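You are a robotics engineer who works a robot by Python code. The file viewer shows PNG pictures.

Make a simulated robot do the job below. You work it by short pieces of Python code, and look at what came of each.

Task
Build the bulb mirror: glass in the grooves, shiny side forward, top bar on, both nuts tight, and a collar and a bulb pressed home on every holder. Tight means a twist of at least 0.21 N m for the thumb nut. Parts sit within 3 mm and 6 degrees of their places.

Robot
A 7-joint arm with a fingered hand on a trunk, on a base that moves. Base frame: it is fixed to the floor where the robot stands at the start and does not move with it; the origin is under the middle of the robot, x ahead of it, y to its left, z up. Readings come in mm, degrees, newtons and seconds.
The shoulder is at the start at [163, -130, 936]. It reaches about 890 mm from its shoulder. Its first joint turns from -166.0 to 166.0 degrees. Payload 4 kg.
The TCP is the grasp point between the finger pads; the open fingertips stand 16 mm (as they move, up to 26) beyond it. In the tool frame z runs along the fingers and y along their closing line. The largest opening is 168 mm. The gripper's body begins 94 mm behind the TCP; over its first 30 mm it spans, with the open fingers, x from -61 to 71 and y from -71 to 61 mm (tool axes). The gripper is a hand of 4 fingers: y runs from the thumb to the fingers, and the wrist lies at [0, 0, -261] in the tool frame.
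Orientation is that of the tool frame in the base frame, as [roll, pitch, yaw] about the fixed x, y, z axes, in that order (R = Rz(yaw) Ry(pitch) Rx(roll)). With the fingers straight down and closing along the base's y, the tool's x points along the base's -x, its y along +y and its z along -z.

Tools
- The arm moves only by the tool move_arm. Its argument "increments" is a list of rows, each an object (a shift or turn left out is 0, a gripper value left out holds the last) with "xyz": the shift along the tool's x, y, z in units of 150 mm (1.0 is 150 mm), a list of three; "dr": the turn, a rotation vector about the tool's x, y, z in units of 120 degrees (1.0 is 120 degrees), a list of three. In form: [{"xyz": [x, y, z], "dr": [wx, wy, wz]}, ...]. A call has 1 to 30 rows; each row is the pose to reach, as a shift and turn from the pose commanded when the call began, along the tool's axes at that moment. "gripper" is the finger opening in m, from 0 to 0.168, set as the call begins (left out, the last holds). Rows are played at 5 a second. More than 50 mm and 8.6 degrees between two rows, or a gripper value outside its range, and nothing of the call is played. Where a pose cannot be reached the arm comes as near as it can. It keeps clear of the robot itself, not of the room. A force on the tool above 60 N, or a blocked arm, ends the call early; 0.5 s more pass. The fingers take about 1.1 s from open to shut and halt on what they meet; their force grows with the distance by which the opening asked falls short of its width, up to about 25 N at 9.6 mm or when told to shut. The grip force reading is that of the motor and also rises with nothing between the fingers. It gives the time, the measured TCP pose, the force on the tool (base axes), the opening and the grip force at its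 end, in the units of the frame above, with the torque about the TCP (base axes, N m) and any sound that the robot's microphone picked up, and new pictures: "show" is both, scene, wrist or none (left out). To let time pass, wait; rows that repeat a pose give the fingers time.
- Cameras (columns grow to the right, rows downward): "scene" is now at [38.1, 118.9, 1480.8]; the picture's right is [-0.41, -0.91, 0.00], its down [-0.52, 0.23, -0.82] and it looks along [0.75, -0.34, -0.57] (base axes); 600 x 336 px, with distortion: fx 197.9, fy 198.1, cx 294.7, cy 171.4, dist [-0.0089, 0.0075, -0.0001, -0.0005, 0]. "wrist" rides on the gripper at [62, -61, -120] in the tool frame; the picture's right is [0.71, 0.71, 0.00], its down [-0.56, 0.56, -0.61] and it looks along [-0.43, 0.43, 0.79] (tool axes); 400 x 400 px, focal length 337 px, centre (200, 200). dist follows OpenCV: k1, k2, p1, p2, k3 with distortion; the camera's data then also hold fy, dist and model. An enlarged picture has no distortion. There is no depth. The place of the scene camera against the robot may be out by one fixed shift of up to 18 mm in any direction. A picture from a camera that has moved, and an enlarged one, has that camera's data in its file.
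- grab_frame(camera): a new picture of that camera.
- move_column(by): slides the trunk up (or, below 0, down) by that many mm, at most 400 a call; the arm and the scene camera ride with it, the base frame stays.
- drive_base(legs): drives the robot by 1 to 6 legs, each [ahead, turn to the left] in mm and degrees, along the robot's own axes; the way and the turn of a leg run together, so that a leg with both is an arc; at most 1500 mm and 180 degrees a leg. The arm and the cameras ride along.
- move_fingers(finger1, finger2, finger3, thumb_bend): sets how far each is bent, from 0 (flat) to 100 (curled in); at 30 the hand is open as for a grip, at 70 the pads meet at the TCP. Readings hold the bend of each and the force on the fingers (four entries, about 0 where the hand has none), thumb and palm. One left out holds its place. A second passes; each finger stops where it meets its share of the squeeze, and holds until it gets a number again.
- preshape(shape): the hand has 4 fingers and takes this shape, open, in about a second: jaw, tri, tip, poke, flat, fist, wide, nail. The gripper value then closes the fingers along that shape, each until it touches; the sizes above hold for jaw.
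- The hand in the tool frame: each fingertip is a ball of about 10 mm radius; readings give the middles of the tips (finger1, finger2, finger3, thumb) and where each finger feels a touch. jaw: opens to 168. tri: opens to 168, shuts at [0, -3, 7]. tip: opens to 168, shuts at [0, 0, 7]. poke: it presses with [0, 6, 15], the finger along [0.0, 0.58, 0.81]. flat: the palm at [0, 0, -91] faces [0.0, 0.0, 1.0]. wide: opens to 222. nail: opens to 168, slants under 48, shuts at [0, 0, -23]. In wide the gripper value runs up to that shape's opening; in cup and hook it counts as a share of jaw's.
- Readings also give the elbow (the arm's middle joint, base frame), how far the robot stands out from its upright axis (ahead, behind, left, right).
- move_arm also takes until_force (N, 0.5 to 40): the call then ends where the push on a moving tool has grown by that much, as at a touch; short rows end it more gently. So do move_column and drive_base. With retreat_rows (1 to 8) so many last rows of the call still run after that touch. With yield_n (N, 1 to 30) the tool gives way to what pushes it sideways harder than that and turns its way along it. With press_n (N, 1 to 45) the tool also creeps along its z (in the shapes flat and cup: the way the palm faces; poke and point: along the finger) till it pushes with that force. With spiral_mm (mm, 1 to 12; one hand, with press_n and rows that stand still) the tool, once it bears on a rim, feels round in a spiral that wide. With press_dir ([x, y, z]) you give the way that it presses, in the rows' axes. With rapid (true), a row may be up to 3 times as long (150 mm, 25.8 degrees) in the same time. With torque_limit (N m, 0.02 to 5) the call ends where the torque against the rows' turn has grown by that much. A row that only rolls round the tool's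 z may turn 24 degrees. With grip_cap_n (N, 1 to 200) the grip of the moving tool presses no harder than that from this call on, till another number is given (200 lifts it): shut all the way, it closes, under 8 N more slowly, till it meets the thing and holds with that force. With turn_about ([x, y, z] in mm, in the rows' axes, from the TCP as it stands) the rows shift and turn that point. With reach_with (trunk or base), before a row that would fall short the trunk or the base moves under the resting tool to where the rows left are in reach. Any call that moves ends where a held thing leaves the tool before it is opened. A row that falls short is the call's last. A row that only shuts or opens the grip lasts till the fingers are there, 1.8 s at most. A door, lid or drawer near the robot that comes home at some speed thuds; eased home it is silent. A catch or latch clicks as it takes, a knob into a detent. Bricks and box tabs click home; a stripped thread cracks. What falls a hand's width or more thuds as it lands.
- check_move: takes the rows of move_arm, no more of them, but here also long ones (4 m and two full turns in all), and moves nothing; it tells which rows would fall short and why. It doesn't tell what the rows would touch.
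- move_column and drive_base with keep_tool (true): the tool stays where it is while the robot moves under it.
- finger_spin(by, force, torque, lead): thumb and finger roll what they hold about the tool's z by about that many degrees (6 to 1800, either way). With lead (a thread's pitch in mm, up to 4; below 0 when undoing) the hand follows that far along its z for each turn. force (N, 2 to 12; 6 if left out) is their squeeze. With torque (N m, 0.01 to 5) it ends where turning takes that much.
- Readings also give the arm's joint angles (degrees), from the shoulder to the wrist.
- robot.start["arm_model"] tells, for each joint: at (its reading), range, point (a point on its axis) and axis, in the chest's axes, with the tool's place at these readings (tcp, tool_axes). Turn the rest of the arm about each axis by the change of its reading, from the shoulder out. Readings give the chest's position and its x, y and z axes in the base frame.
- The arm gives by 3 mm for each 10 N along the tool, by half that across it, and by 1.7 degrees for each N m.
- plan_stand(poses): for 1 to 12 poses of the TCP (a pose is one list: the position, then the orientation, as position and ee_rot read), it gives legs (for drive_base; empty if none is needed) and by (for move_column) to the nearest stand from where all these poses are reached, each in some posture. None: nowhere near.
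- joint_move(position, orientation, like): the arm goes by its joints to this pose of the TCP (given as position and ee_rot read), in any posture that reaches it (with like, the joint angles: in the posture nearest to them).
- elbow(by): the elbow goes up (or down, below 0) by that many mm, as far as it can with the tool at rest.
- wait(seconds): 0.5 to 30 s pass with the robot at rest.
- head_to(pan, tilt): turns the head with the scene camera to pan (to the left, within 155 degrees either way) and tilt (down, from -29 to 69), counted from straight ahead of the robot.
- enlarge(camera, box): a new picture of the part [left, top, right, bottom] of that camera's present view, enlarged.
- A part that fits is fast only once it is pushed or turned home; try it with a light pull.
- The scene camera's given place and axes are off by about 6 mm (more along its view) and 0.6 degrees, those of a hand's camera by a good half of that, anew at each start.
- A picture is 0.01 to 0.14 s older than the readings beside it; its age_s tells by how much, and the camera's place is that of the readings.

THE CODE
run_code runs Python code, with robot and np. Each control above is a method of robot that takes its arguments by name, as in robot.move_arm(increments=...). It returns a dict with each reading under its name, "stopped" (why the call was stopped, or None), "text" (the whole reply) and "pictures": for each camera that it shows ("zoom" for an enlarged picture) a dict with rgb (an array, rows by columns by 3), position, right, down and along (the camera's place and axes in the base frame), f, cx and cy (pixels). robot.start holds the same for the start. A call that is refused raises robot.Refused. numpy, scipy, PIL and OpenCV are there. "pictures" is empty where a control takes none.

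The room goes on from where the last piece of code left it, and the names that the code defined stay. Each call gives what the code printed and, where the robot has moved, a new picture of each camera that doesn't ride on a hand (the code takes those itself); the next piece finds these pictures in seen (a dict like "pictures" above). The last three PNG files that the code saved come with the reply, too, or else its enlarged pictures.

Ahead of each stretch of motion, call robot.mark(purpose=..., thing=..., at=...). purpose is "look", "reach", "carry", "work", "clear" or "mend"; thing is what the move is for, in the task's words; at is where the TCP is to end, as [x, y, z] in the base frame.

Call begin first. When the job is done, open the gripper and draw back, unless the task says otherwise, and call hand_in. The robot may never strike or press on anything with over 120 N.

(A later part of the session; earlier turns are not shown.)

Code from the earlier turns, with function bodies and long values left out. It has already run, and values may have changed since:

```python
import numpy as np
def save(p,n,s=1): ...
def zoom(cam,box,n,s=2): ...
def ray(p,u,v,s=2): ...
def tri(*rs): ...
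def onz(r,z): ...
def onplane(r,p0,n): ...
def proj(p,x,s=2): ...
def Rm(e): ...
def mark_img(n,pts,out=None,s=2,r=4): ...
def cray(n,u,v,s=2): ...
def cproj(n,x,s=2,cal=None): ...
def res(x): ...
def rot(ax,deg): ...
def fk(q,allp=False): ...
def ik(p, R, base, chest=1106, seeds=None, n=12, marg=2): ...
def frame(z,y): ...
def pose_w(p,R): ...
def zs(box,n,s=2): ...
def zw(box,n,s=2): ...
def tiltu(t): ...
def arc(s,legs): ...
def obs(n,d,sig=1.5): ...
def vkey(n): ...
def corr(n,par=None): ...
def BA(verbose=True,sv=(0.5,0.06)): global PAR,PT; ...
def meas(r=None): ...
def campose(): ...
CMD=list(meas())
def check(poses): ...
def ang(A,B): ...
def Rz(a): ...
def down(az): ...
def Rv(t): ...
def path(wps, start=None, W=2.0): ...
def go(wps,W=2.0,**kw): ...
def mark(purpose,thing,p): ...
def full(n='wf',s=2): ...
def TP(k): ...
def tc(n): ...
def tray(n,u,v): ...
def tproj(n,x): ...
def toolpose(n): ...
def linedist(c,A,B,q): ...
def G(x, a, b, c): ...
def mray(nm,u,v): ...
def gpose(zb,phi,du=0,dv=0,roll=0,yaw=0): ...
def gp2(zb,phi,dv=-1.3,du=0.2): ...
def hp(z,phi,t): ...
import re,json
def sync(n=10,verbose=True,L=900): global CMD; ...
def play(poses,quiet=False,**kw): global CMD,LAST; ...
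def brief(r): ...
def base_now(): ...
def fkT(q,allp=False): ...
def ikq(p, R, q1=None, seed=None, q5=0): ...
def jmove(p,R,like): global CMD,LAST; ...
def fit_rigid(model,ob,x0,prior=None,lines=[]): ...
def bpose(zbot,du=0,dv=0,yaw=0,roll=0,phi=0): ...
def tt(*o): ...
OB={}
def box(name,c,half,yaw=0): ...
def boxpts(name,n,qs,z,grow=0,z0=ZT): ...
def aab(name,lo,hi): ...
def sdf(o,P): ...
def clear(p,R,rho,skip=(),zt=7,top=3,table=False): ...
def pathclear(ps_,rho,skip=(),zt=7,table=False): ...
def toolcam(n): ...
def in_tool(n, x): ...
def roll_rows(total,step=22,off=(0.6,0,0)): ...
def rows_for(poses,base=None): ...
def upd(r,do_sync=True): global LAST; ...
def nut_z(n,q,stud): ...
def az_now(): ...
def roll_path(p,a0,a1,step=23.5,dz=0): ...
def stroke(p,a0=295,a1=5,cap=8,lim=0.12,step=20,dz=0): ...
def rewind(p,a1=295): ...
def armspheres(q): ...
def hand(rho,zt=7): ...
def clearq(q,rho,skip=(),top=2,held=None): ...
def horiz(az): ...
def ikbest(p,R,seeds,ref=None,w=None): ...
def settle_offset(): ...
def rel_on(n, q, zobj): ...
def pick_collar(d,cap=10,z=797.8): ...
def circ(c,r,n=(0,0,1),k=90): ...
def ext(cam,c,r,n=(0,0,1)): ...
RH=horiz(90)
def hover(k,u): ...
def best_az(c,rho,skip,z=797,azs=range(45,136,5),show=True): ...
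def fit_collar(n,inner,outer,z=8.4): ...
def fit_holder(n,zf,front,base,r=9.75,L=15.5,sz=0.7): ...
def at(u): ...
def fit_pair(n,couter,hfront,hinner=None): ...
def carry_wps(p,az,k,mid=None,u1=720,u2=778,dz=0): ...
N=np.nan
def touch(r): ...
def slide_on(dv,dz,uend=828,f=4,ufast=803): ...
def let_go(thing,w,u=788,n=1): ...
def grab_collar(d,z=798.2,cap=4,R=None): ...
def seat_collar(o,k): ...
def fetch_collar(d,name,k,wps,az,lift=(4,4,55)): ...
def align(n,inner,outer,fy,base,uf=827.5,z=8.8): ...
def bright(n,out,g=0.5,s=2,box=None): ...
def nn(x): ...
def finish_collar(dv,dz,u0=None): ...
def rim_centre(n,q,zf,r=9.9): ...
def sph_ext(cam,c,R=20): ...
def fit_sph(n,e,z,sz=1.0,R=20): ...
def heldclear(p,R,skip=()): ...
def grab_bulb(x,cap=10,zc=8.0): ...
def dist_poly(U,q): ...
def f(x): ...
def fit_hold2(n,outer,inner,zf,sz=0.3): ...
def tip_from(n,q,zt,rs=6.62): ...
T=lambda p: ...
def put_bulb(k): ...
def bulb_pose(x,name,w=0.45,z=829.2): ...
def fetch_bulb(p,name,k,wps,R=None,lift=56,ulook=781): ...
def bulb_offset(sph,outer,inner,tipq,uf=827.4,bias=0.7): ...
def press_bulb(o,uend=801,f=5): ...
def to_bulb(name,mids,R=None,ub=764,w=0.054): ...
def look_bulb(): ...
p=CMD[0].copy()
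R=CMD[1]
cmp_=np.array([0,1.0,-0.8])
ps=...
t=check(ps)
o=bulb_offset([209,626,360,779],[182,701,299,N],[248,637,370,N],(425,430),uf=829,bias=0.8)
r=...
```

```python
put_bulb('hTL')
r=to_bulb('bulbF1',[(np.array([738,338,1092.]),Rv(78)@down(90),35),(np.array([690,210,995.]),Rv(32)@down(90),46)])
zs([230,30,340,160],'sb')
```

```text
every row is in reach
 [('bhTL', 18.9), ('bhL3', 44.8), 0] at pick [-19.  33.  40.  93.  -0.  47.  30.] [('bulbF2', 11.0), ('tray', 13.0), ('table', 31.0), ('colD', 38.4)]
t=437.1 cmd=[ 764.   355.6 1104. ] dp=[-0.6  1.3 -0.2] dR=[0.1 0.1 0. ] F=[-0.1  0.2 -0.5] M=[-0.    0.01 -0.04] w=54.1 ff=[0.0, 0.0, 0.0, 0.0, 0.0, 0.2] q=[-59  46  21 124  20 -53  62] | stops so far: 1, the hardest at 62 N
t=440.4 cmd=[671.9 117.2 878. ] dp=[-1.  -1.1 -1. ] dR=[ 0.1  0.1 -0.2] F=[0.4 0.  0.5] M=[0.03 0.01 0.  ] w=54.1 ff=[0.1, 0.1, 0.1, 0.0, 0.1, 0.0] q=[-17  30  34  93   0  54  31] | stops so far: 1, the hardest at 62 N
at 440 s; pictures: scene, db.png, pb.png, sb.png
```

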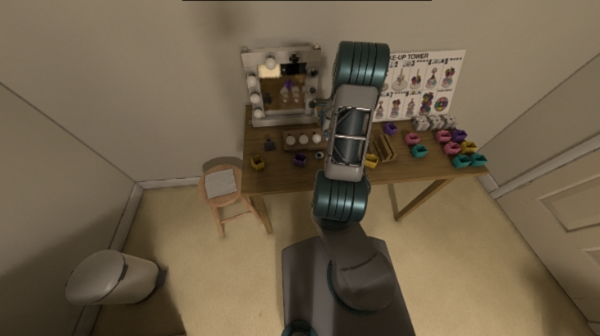

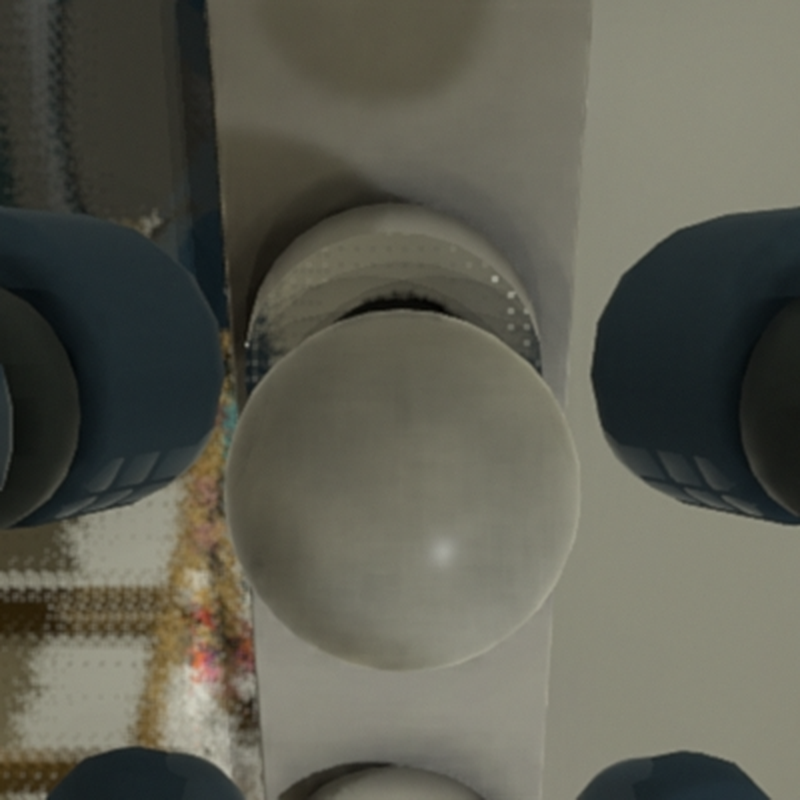

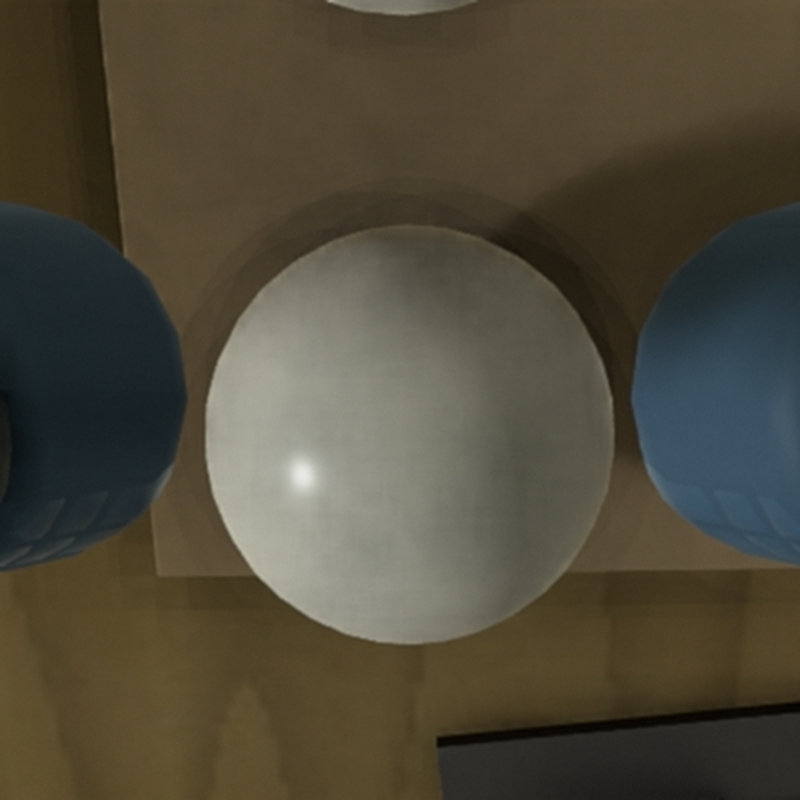

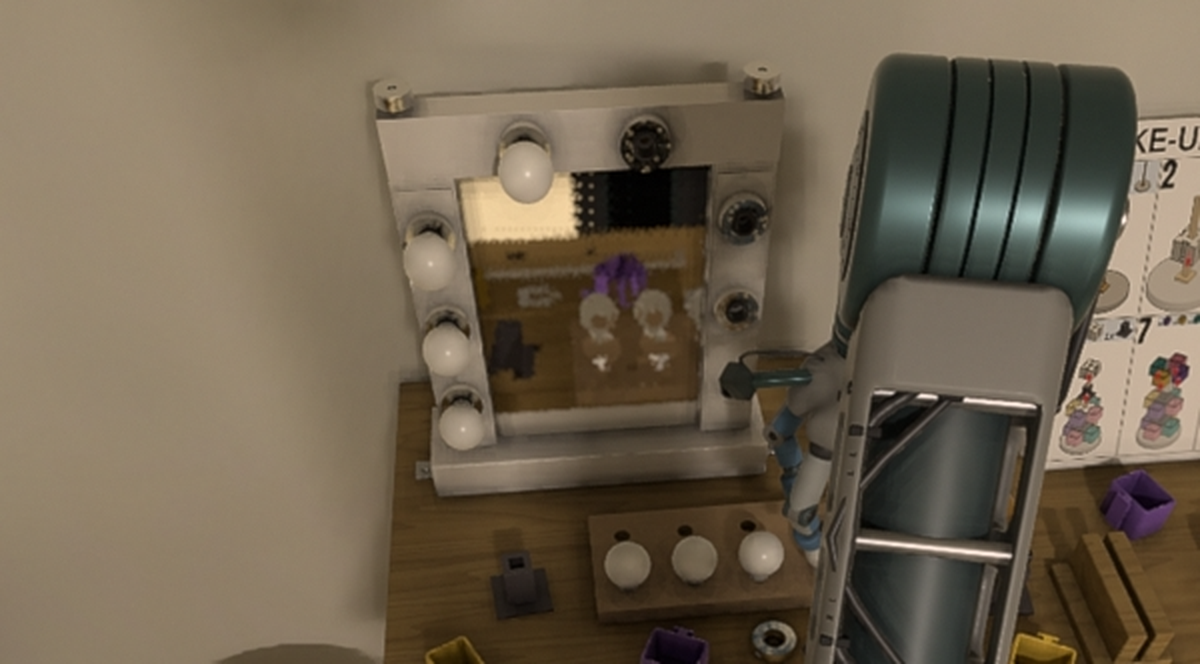

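```python
def touchz(r):
    t=[l for l in r['text'].split('\n') if l.startswith('touch')]
    m=re.findall(r'\[(-?[\d.]+), (-?[\d.]+), (-?[\d.]+)\]',t[0]) if t else []
    return [float(a[2]) for a in m]
def fetch_bulb(p,name,k,wps,R=None,lift=56,ulook=781):
    R=down(90) if R is None else R
    ps=path([(p+[0,0,14],R,6),(p+[0,0,lift],R,22)]+wps+[(hover(k,ulook),RH,10)],start=(p,R),W=2.0)
    t=check([(p,R)]+ps)
    if not t.startswith('every'): print(t);return
    pc=pathclear(ps,29,skip=(name,));hc=min([heldclear(a,b_,(name,k,'c'+k[1:],'tray'))+[i] for i,(a,b_) in enumerate(ps)],key=lambda a:a[0][1]);print(pc,hc)
    if pc[0][1]<3 or hc[0][1]<5: return
    r=go([(p+[0,0,28],R,20),(p,R,14)],W=1.5)
    if np.linalg.norm(r['wrist_force'])>5: print('force!');return r
    r=play([(p,R)]*2,gripper=0.0,grip_cap_n=10)
    zw([130,90,270,230],'gb')
    ff=np.array(r['finger forces'])[[0,1,2,4]];tz=touchz(r)
    if 35<r['width']<39 and ff.min()>4.5 and len(tz)==4 and np.mean(tz)<6.55:
        mark('carry','bulb',hover(k,797))
        r=play(ps)
        if not r['stopped']: OB.pop(name)
    return r
x=fit_sph('pb',[205,614,225,645],52.8,sz=0.7)
p=bulb_pose(x,'bulbF1',z=829.0)
r=fetch_bulb(p,'bulbF1','hTR',[(np.array([675,180,1010.]),Rv(38)@down(90),46),(np.array([730,258,1100.]),Rv(82)@down(90),40),(hover('hTR',770),RH,25)],ulook=782)
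look_bulb()
```

```text
sphere [ 1.69 -0.65 53.64] [-0.7  0.7  0.   0.1  1.2]
seen [672.25 119.03] model [671.47 117.16]
[('bulbF2', 11.1), ('tray', 14.4), 0] [('bar', 13.0), ('glass', 32.2), 19]
t=441.8 cmd=[671.8 118.  829. ] dp=[ 0.  -0.6 -0.6] dR=[ 0.1  0.1 -0.2] F=[ 0.6 -0.5  0.1] M=[-0.03 -0.    0.01] w=54.1 ff=[0.1, 0.0, 0.0, 0.1, 0.0, 0.0] q=[-17  30  39  94   0  47  31] | stops so far: 1, the hardest at 62 N
t=443.4 cmd=[671.8 118.  829. ] dp=[-0.4 -0.4 -0.6] dR=[ 0.1  0.1 -0.2] F=[0.3 0.  0.4] M=[-0.    0.04  0.  ] w=36.1 ff=[8.9, 8.5, 9.8, 0.1, 9.6, 0.0] q=[-17  30  39  94   0  47  31] | mean force: [-0.42, 0.06, 0.0] ; touch: [[20.9, -0.3, 6.5], [-0.1, 18.8, 5.7], [-19.5, -0.7, 5.5], [0.0, -18.9, 5.6]] ; stops so far: 1, the hardest at 62 N
t=447.8 cmd=[ 782.   265.4 1104. ] dp=[ 1.1  0.5 -0.3] dR=[0.  0.4 0.1] F=[ 0.7 -0.4 -0.6] M=[ 0.   -0.01  0.  ] w=36.2 ff=[9.1, 8.6, 9.0, 0.0, 8.8, 0.0] q=[-41  45  16 130  -9 -56  38] | touch: [[20.6, -0.4, 6.2], [0.1, 20.9, 6.4], [-19.2, -0.1, 5.9], [0.1, -19.4, 6.1]] ; stops so far: 1, the hardest at 62 N
at 448 s; pictures: scene, gb.png, ab.png, ab2.png
```

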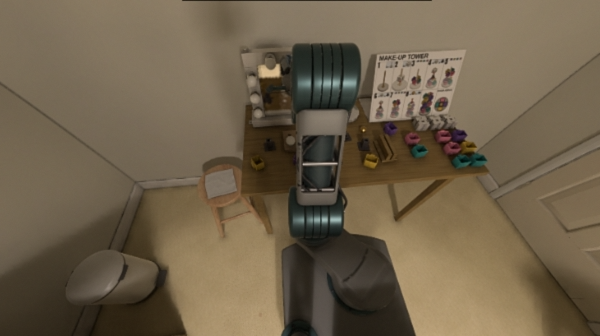

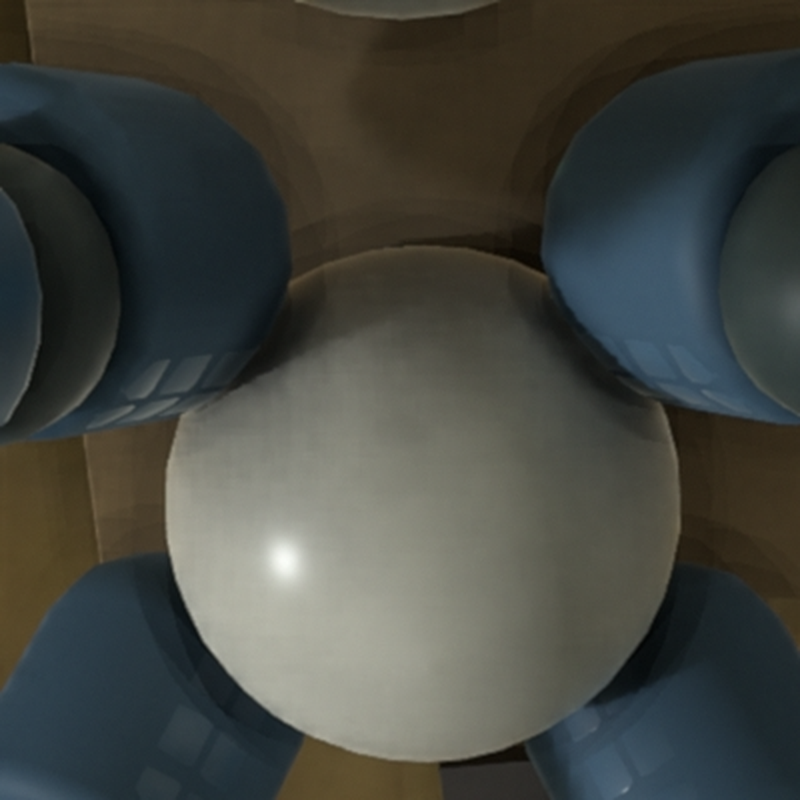

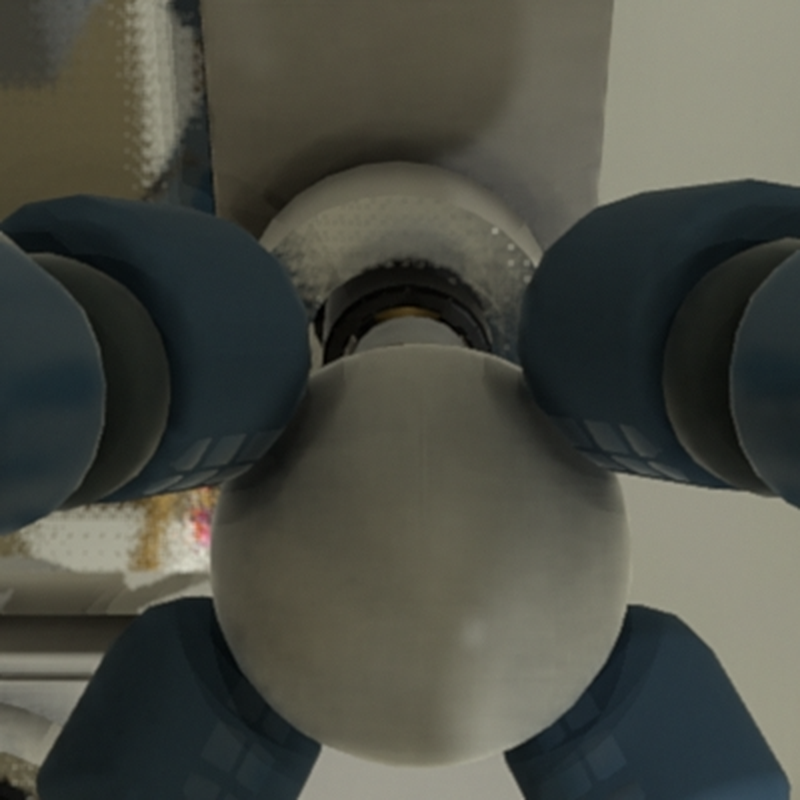

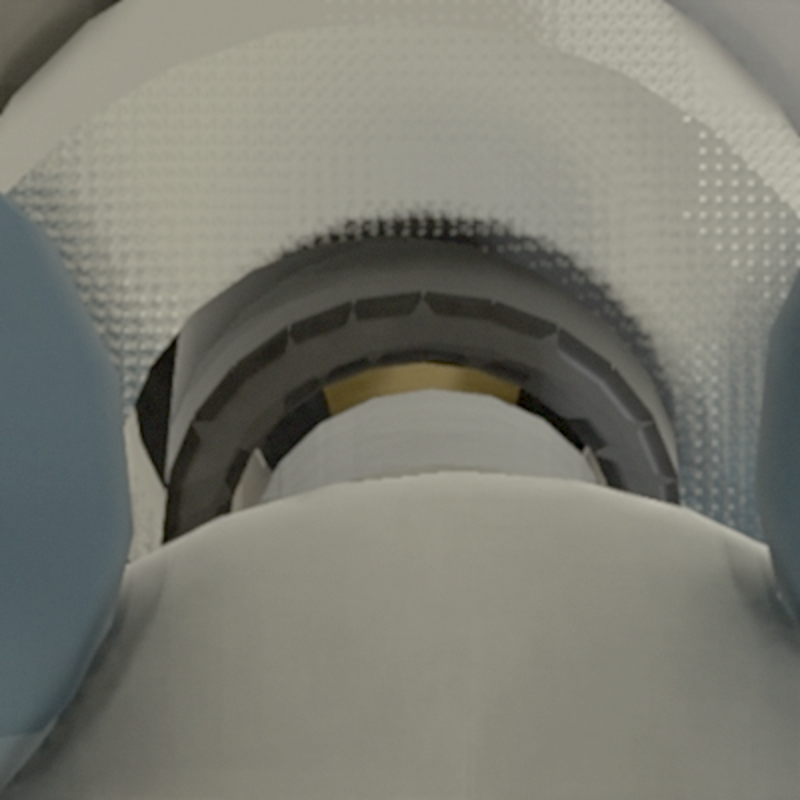

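```python
o=bulb_offset([210,632,344,767],[162,684,290,N],[228,618,361,N],(432,389),uf=828.6,bias=0.6)
if np.abs(o[1:]).max()<2.8: r=press_bulb(o,uend=802)
zw([130,60,270,230],'bb')
```

```text
sphere [1.27 1.05 5.11] [-0.1  0.1 -0.   0.1  0.4]
holder [ 0.1   0.88 45.4 ] [ 1.3 -1.3  2.8  3.6 -3.6 -3.1 -4. ]
lean [ 0.6 -1. ] offset [ 3.39 -1.07 -0.29]
t=449.8 cmd=[ 797.9  263.6 1103.5] dp=[-0.   1.9 -1.5] dR=[-0.2 -0.3 -0.2] F=[-0.3  0.3 -1.6] M=[ 0.05 -0.01 -0.01] w=36.1 ff=[10.1, 9.6, 9.9, 0.1, 9.5, 0.1] q=[-40  44  19 126  -8 -55  38] | touch: [[21.2, -0.5, 5.4], [0.5, 20.6, 6.7], [-20.0, 0.1, 6.3], [0.0, -18.5, 5.3]] ; heard: snap ; stops so far: 1, the hardest at 62 N ; stopped in row 7: the force on the tool changed by as much as was asked; the commanded pose now lies on the row's line, as far along as the tool got
at 450 s; pictures: scene, bb.png
```

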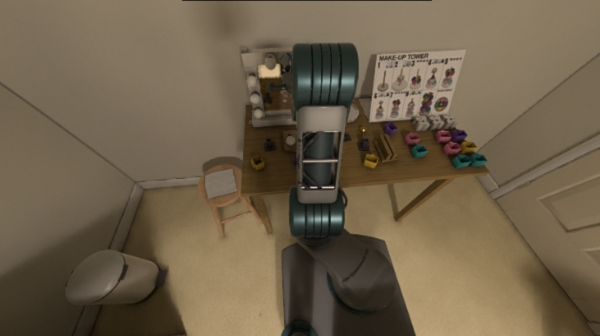

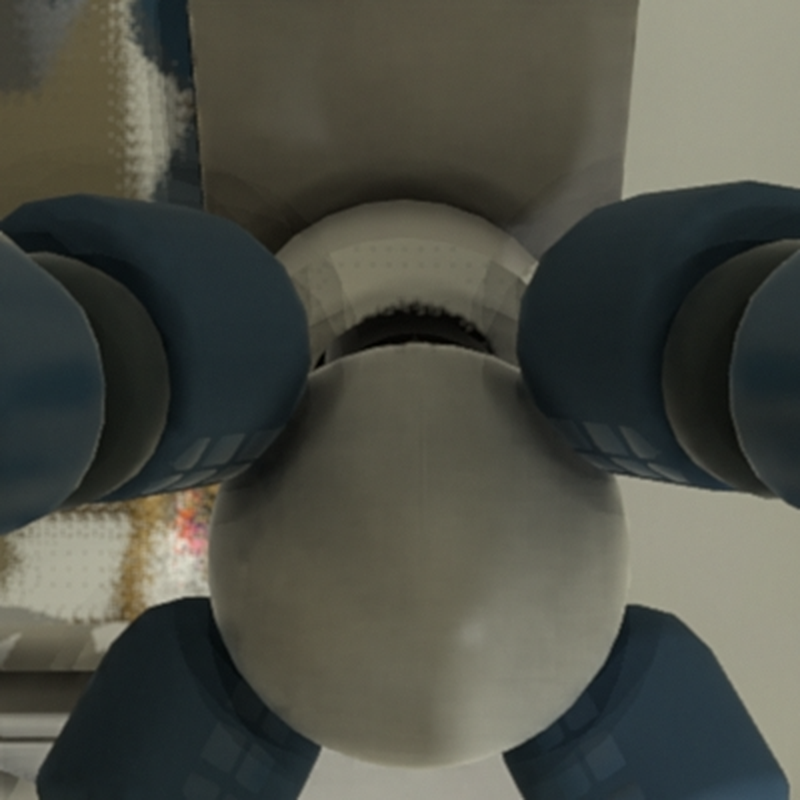

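```python
put_bulb('hTR')
r=to_bulb('bulbF2',[(np.array([738,258,1092.]),Rv(78)@down(90),35),(np.array([690,208,995.]),Rv(32)@down(90),46)])
```

```text
every row is in reach
 [('bhTR', 18.5), ('bhTL', 50.1), 0] at pick [-26.  33.  39.  94.  -0.  47.  36.] [('bulbF3', 10.9), ('tray', 13.0), ('table', 31.0), ('colD', 35.2)]
t=451.9 cmd=[ 764.   263.3 1103.5] dp=[-0.3 -1.3  0.8] dR=[-0.2 -0.3 -0.2] F=[ 0.   0.4 -0.6] M=[-0.01 -0.    0.01] w=54.9 ff=[0.0, 0.0, 0.1, 0.0, 0.1, 0.0] q=[-40  45  14 135 -11 -58  35] | stops so far: 1, the hardest at 62 N
t=455.2 cmd=[671.6 177.1 878. ] dp=[-0.6  0.1  0.3] dR=[ 0.1 -0.2  0.1] F=[ 0.5 -0.5 -1.3] M=[ 0.03 -0.04 -0.01] w=54.9 ff=[0.1, 0.0, 0.0, 0.0, 0.1, 0.0] q=[-23  30  33  94   0  53  37] | stops so far: 1, the hardest at 62 N
at 455 s; pictures: scene, db.png, pb.png
```

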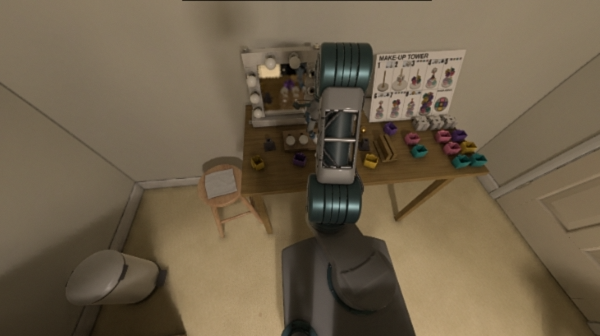

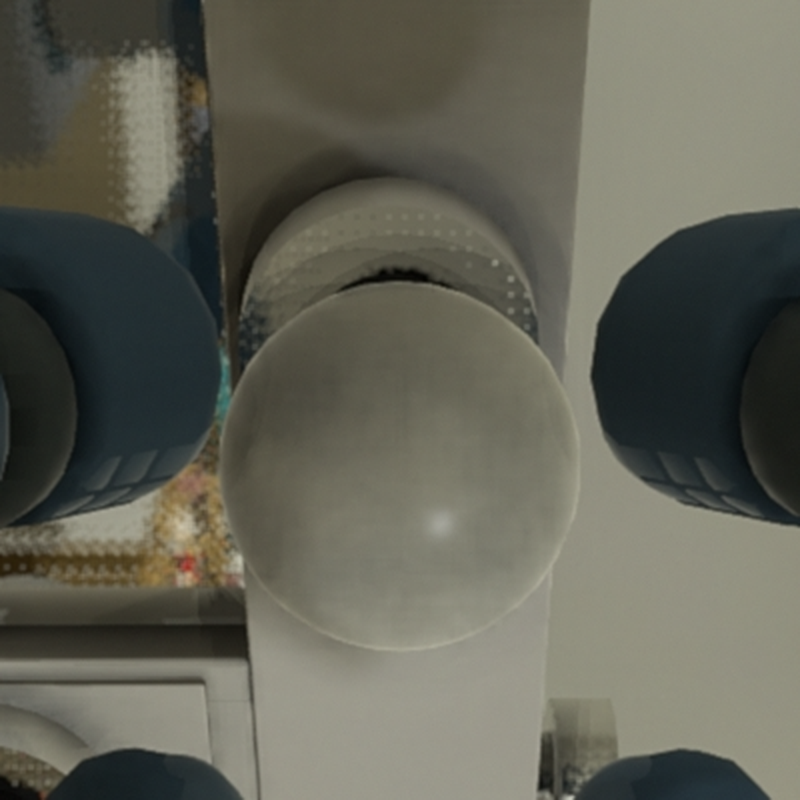

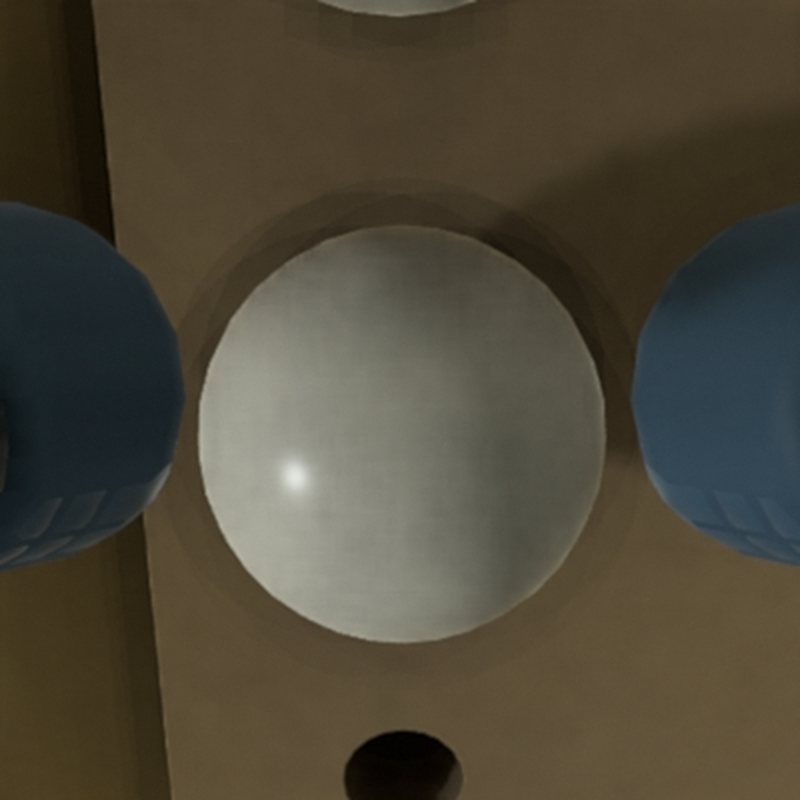

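```python
x=fit_sph('pb',[198,606,225,644],53.6,sz=0.7)
p=bulb_pose(x,'bulbF2',z=828.9)
r=fetch_bulb(p,'bulbF2','hR3',[(np.array([685,180,975.]),Rv(38)@down(90),46),(np.array([735,185,1038.]),Rv(82)@down(90),40),(hover('hR3',769),RH,25)],ulook=781)
look_bulb()
```

```text
sphere [ 1.04 -1.02 54.19] [-0.6  0.6  0.1 -0.   0.8]
seen [671.3  178.79] model [671.24 177.13]
[('bulbF3', 11.3), ('tray', 14.4), 0] [('postR', 14.0), ('glass', 31.4), 18]
t=456.6 cmd=[671.3 177.9 828.9] dp=[-1.4 -2.4  0.8] dR=[ 0.1 -0.3  0.1] F=[ 0.6 -1.  -0.3] M=[ 0.02 -0.   -0.01] w=54.9 ff=[0.0, 0.0, 0.0, 0.1, 0.2, 0.0] q=[-23  30  38  96   0  46  37] | stops so far: 1, the hardest at 62 N
t=458.3 cmd=[671.3 177.9 828.9] dp=[-1.4 -2.4  1. ] dR=[ 0.1 -0.4  0.1] F=[ 0.3 -0.2  1.1] M=[ 0.01 -0.01  0.04] w=36.5 ff=[6.1, 5.8, 6.2, 0.0, 6.0, 0.0] q=[-23  30  38  96   0  46  37] | mean force: [-0.06, 0.29, 0.39] ; touch: [[20.7, 0.0, 6.2], [-0.4, 20.7, 5.6], [-19.0, 0.2, 6.6], [0.2, -18.6, 5.4]] ; stops so far: 1, the hardest at 62 N
t=462.6 cmd=[ 781.   185.1 1040.8] dp=[ 1.4  1.2 -0.6] dR=[-0. -0.  0.] F=[-0.2  0.5  0.7] M=[0.05 0.01 0.  ] w=36.2 ff=[8.7, 7.9, 7.8, 0.1, 8.4, 0.1] q=[-38  67  39 125 -63 -56 -13] | touch: [[22.2, 0.3, 6.2], [0.2, 21.3, 6.3], [-18.4, 0.5, 5.5], [0.3, -19.3, 5.3]] ; stops so far: 1, the hardest at 62 N
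at 463 s; pictures: scene, gb.png, ab.png, ab2.png
```

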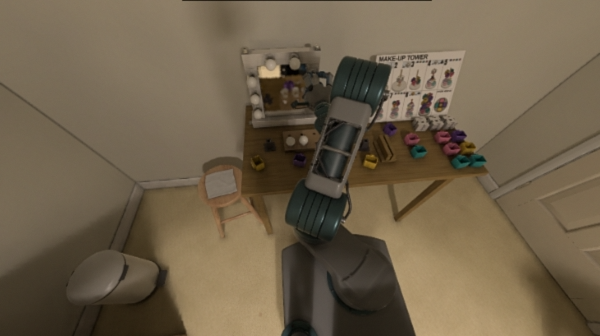

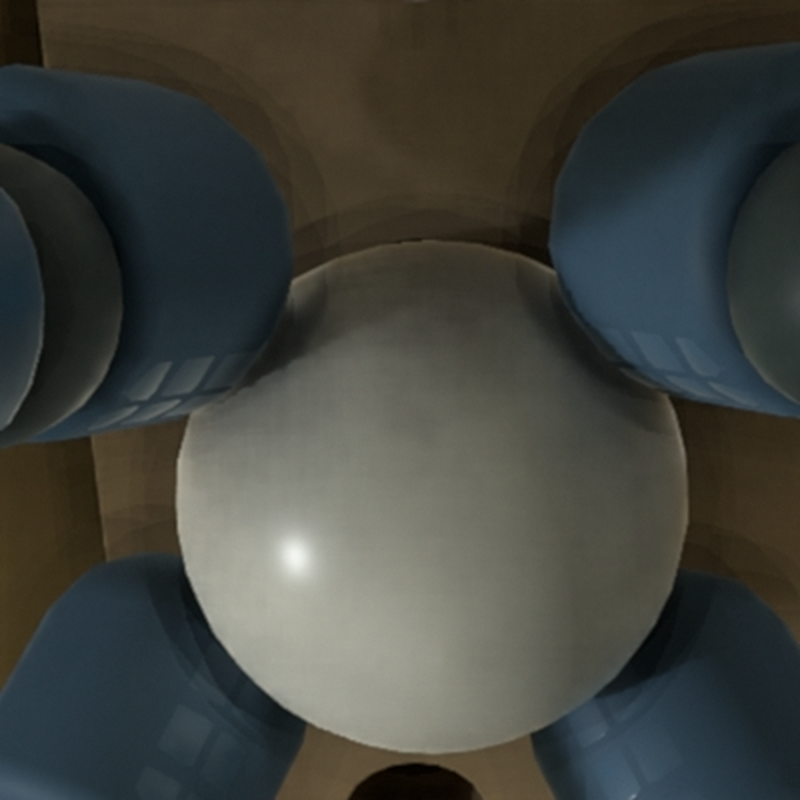

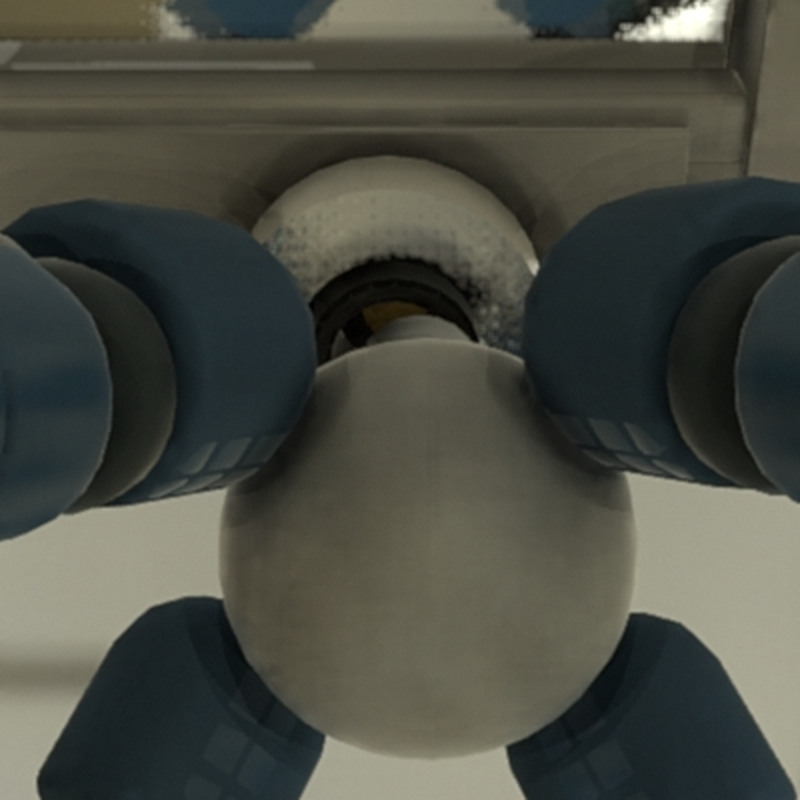

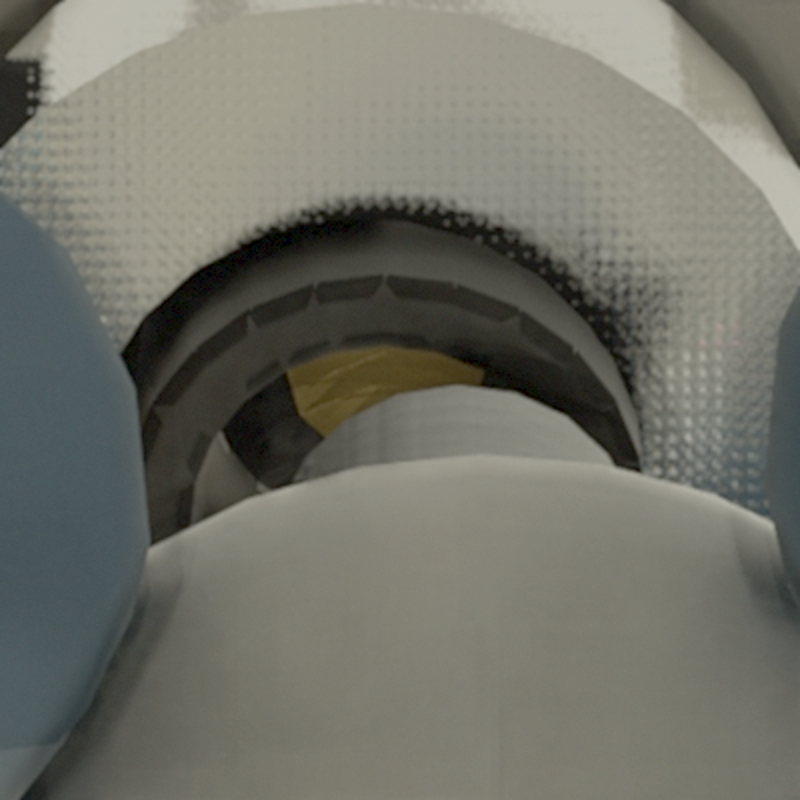

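```python
o=bulb_offset([219,637,338,759],[125,647,274,N],[190,581,346,N],(455,384),uf=827.0,bias=0.5)
if np.abs(o[1:]).max()<3.2:
    v=CMD[0][1]+o[1];z=CMD[0][2]+o[2]
    mark('work','bulb',[797,v,z])
    r=play([(np.array([u,v,z]),RH) for u in (781,783,786.5,790,793.5,797,800.5)],until_force=5)
zw([130,60,270,230],'bb')
```

```text
sphere [1.77 1.5  6.22] [-0.9  0.9  0.2  0.   2. ]
holder [-0.37 -0.65 45.11] [ 0.1 -0.6  3.1  3.6 -3.1 -3.4 -3. ]
lean [-0.  -0.7] offset [ 1.99  0.03 -2.56]
t=464.6 cmd=[ 795.9  184.7 1038.3] dp=[-1.   2.1 -1.1] dR=[ 0.  -0.   0.1] F=[-1.6  0.2 -0.5] M=[ 0.   -0.06 -0.01] w=37.1 ff=[9.5, 9.4, 7.6, 0.1, 9.2, 0.0] q=[-37  63  39 122 -58 -57  -9] | touch: [[21.6, -0.6, 5.9], [0.5, 20.4, 6.9], [-18.1, 0.1, 6.1], [-0.2, -19.5, 5.8]] ; heard: snap ; stops so far: 1, the hardest at 62 N ; stopped in row 7: the force on the tool changed by as much as was asked; the commanded pose now lies on the row's line, as far along as the tool got
at 465 s; pictures: scene, bb.png
```

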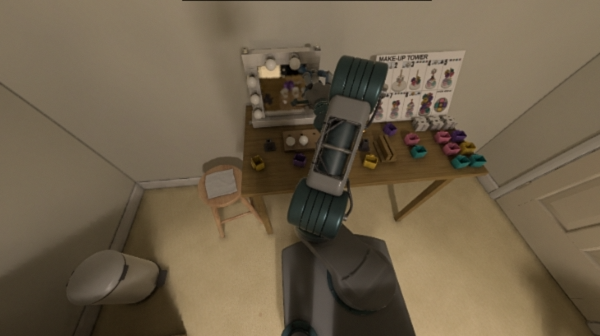

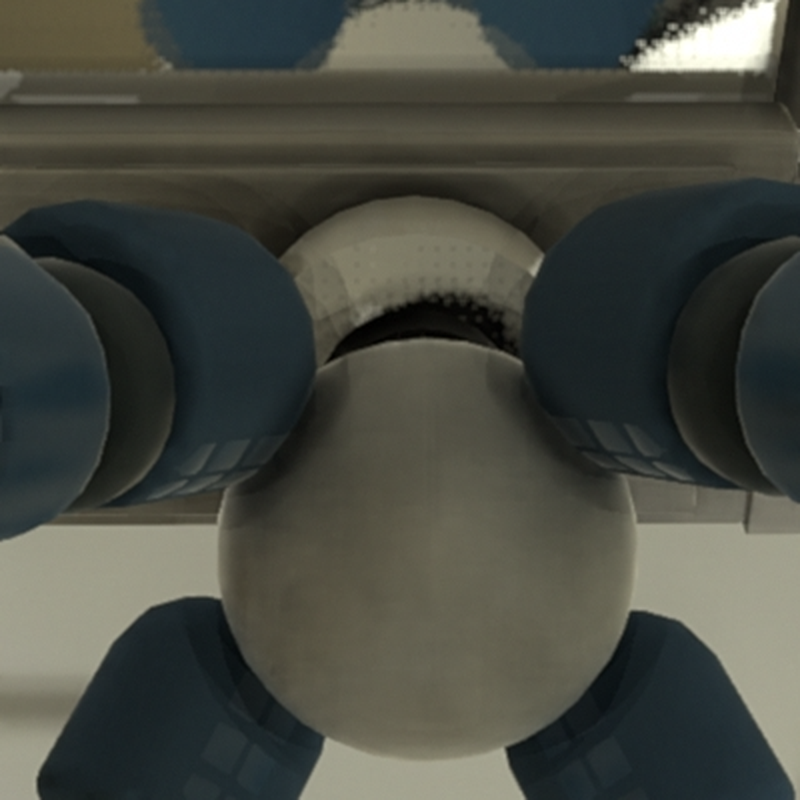

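```python
put_bulb('hR3')
r=to_bulb('bulbF3',[(np.array([738,188,1030.]),Rv(78)@down(90),35),(np.array([688,215,965.]),Rv(32)@down(90),46)])
```

```text
every row is in reach
 [('bhR3', 19.3), ('bhTR', 44.8), 0] at pick [-47.  53.  46.  82.  -0.  52.  38.] [('bulbF4', 11.0), ('tray', 13.0), ('purple1', 23.9), ('table', 31.0)]
t=466.7 cmd=[ 764.   184.4 1038.3] dp=[-0.4  0.   0.6] dR=[0.  0.2 0. ] F=[ 0.1 -0.3  0.5] M=[-0.02 -0.04 -0.04] w=55.8 ff=[0.0, 0.1, 0.0, 0.0, 0.0, 0.0] q=[-41  73  40 127 -70 -55 -21] | stops so far: 1, the hardest at 62 N
t=470.0 cmd=[671.1 237.3 878. ] dp=[-1.  -0.8  0.2] dR=[ 0.   0.  -0.1] F=[-0.4  0.4  0.5] M=[-0.04 -0.05  0.  ] w=55.8 ff=[0.1, 0.0, 0.0, 0.0, 0.0, 0.0] q=[-33  35  35  92   0  54  42] | stops so far: 1, the hardest at 62 N
at 470 s; pictures: scene, db.png, pb.png
```

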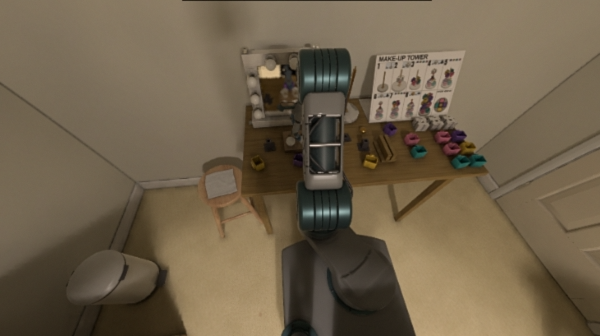

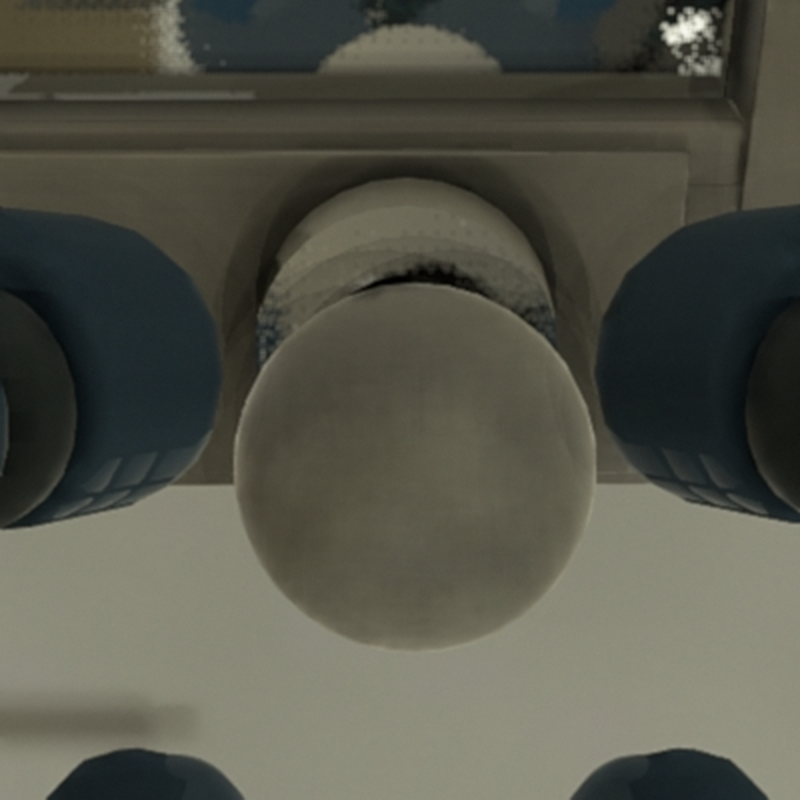

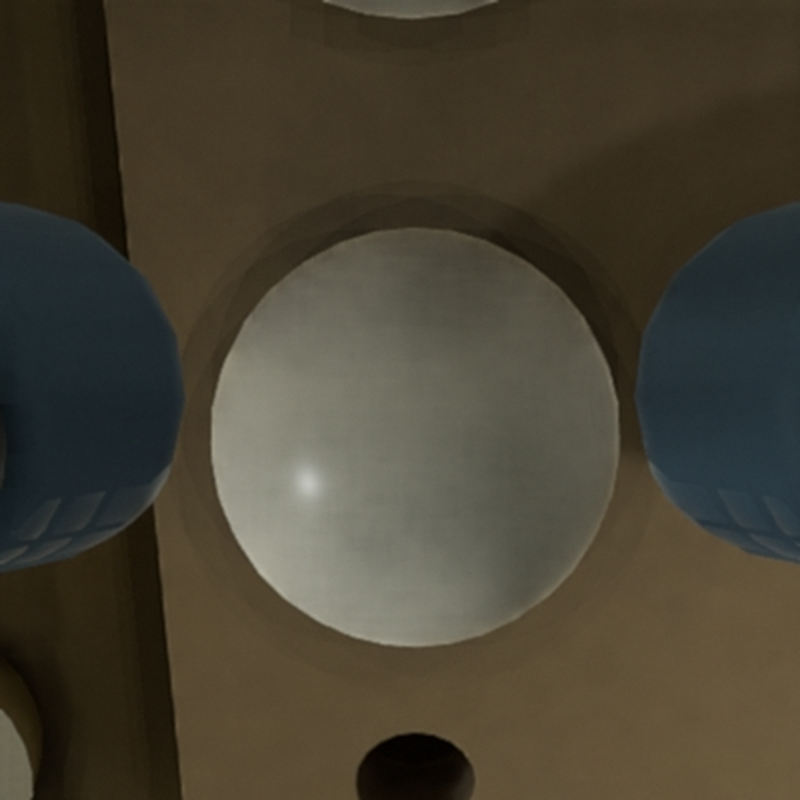

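```python
x=fit_sph('pb',[211,620,227,647],53.5,sz=0.7)
p=bulb_pose(x,'bulbF3',w=0.6,z=828.8)+[0.5,0,0]
r=fetch_bulb(p,'bulbF3','hR2',[(np.array([690,215,935.]),Rv(38)@down(90),46),(np.array([738,188,960.]),Rv(82)@down(90),40),(hover('hR2',769),RH,25)],ulook=780.5)
look_bulb()
```

```text
sphere [ 1.93 -0.06 53.72] [-0.5  0.5  0.3 -0.3  0.3]
seen [672.04 238.89] model [670.67 237.26]
[('bulbF4', 10.4), ('tray', 14.3), 0] [('postR', 14.5), ('glass', 31.8), 18]
t=471.5 cmd=[672.  238.2 828.8] dp=[-1.2 -0.1  0.2] dR=[-0.  -0.1 -0.1] F=[ 0.5 -0.  -1.1] M=[ 0.01  0.   -0.01] w=55.8 ff=[0.0, 0.0, 0.0, 0.0, 0.1, 0.1] q=[-32  34  41  92   0  47  42] | stops so far: 1, the hardest at 62 N
t=473.0 cmd=[672.  238.2 828.8] dp=[-1.1 -0.2  0.2] dR=[ 0.1 -0.1 -0.1] F=[-0.2  0.2 -0.2] M=[0.02 0.03 0.  ] w=38.6 ff=[9.1, 7.0, 9.1, 0.0, 8.3, 0.1] q=[-32  34  41  92   0  47  42] | mean force: [-0.12, -0.15, 0.17] ; touch: [[20.8, -0.6, 4.7], [0.0, 19.7, 4.8], [-18.8, 0.2, 5.9], [-0.3, -19.6, 4.8]] ; stops so far: 1, the hardest at 62 N
t=477.1 cmd=[780.5 185.2 960.5] dp=[-0.5 -1.2 -0.8] dR=[ 0.1  0.1 -0. ] F=[1.  0.3 0.6] M=[ 0.03 -0.02  0.01] w=38.3 ff=[9.0, 6.4, 8.9, 0.0, 7.5, 0.1] q=[-50  81  60 109 -74 -56 -26] | touch: [[21.8, -0.2, 4.6], [-0.6, 20.7, 5.1], [-18.9, -0.5, 5.8], [0.4, -19.6, 4.8]] ; stops so far: 1, the hardest at 62 N
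at 477 s; pictures: scene, gb.png, ab.png, ab2.png
```

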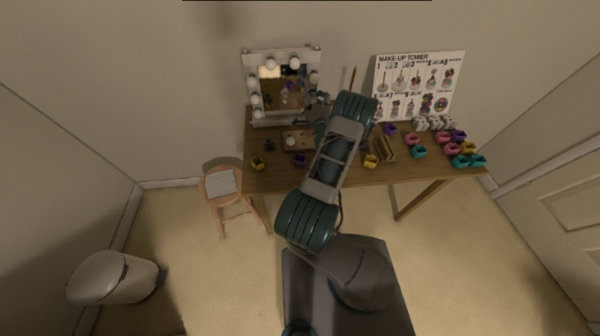

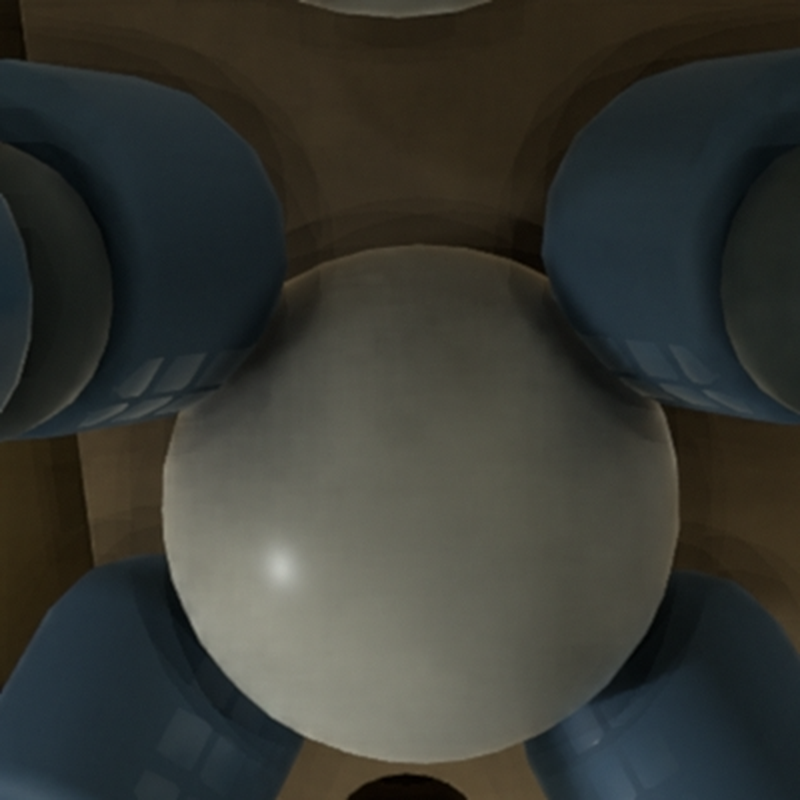

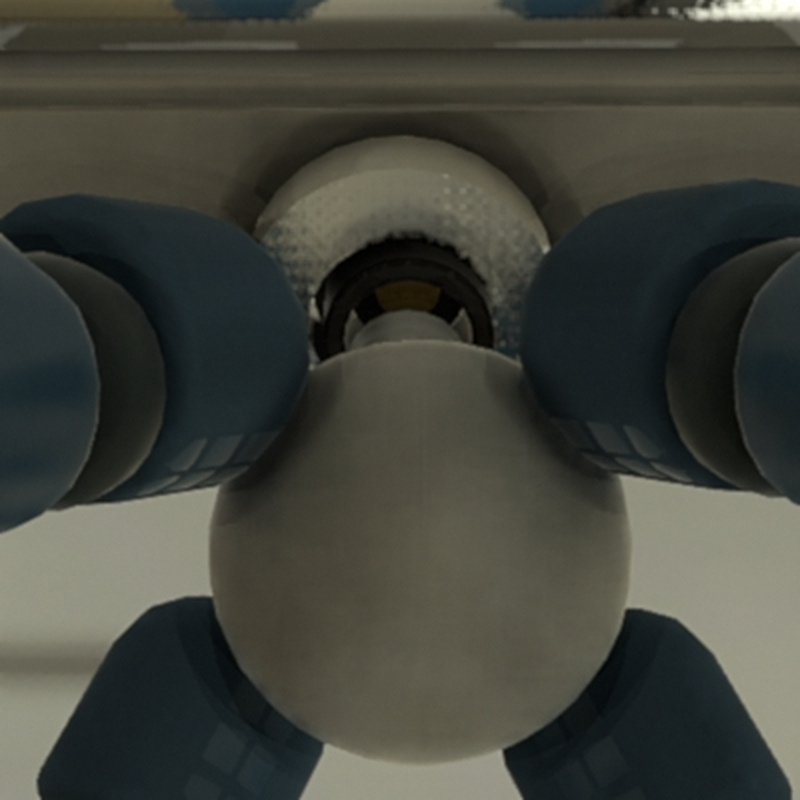

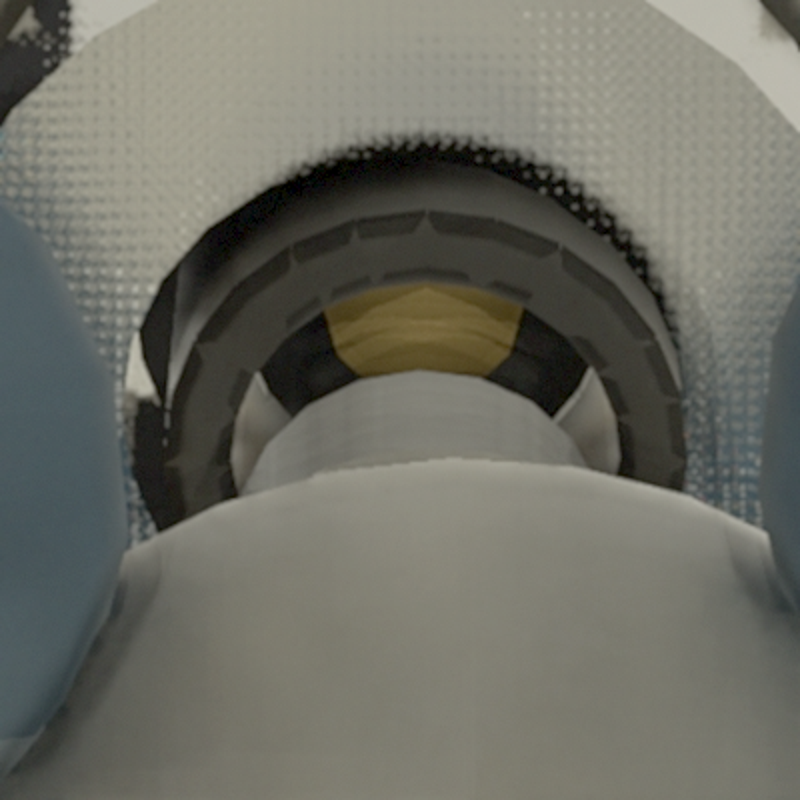

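```python
o=bulb_offset([209,632,339,764],[164,687,210,N],[230,620,282,N],(419,369),uf=827.4,bias=0.6)
if np.abs(o[1:]).max()<2.8: r=press_bulb(o,uend=801.5)
zw([130,60,270,230],'bb')
```

```text
sphere [1.63 0.61 4.95] [-0.3  0.3  0.2 -0.2  0.2]
holder [ 2.12 -1.01 46.22] [ 0.1 -0.6  2.8  2.7 -2.2 -3.  -2.3]
lean [ 1.  -1.7] offset [4.37 0.82 0.27]
t=479.1 cmd=[797.6 185.4 960.8] dp=[-0.8 -1.4 -1.8] dR=[ 0.1  0.2 -0.2] F=[-1.9 -0.8 -5.3] M=[-0.02 -0.02 -0.04] w=39.2 ff=[9.1, 7.1, 10.1, 0.1, 8.4, 0.0] q=[-46  75  60 108 -70 -58 -21] | touch: [[20.4, -0.2, 4.7], [-0.1, 19.7, 5.5], [-18.7, 0.0, 4.5], [0.5, -20.3, 4.7]] ; heard: snap ; stops so far: 1, the hardest at 62 N ; stopped in row 7: the force on the tool changed by as much as was asked; the commanded pose now lies on the row's line, as far along as the tool got
at 479 s; pictures: scene, bb.png
```

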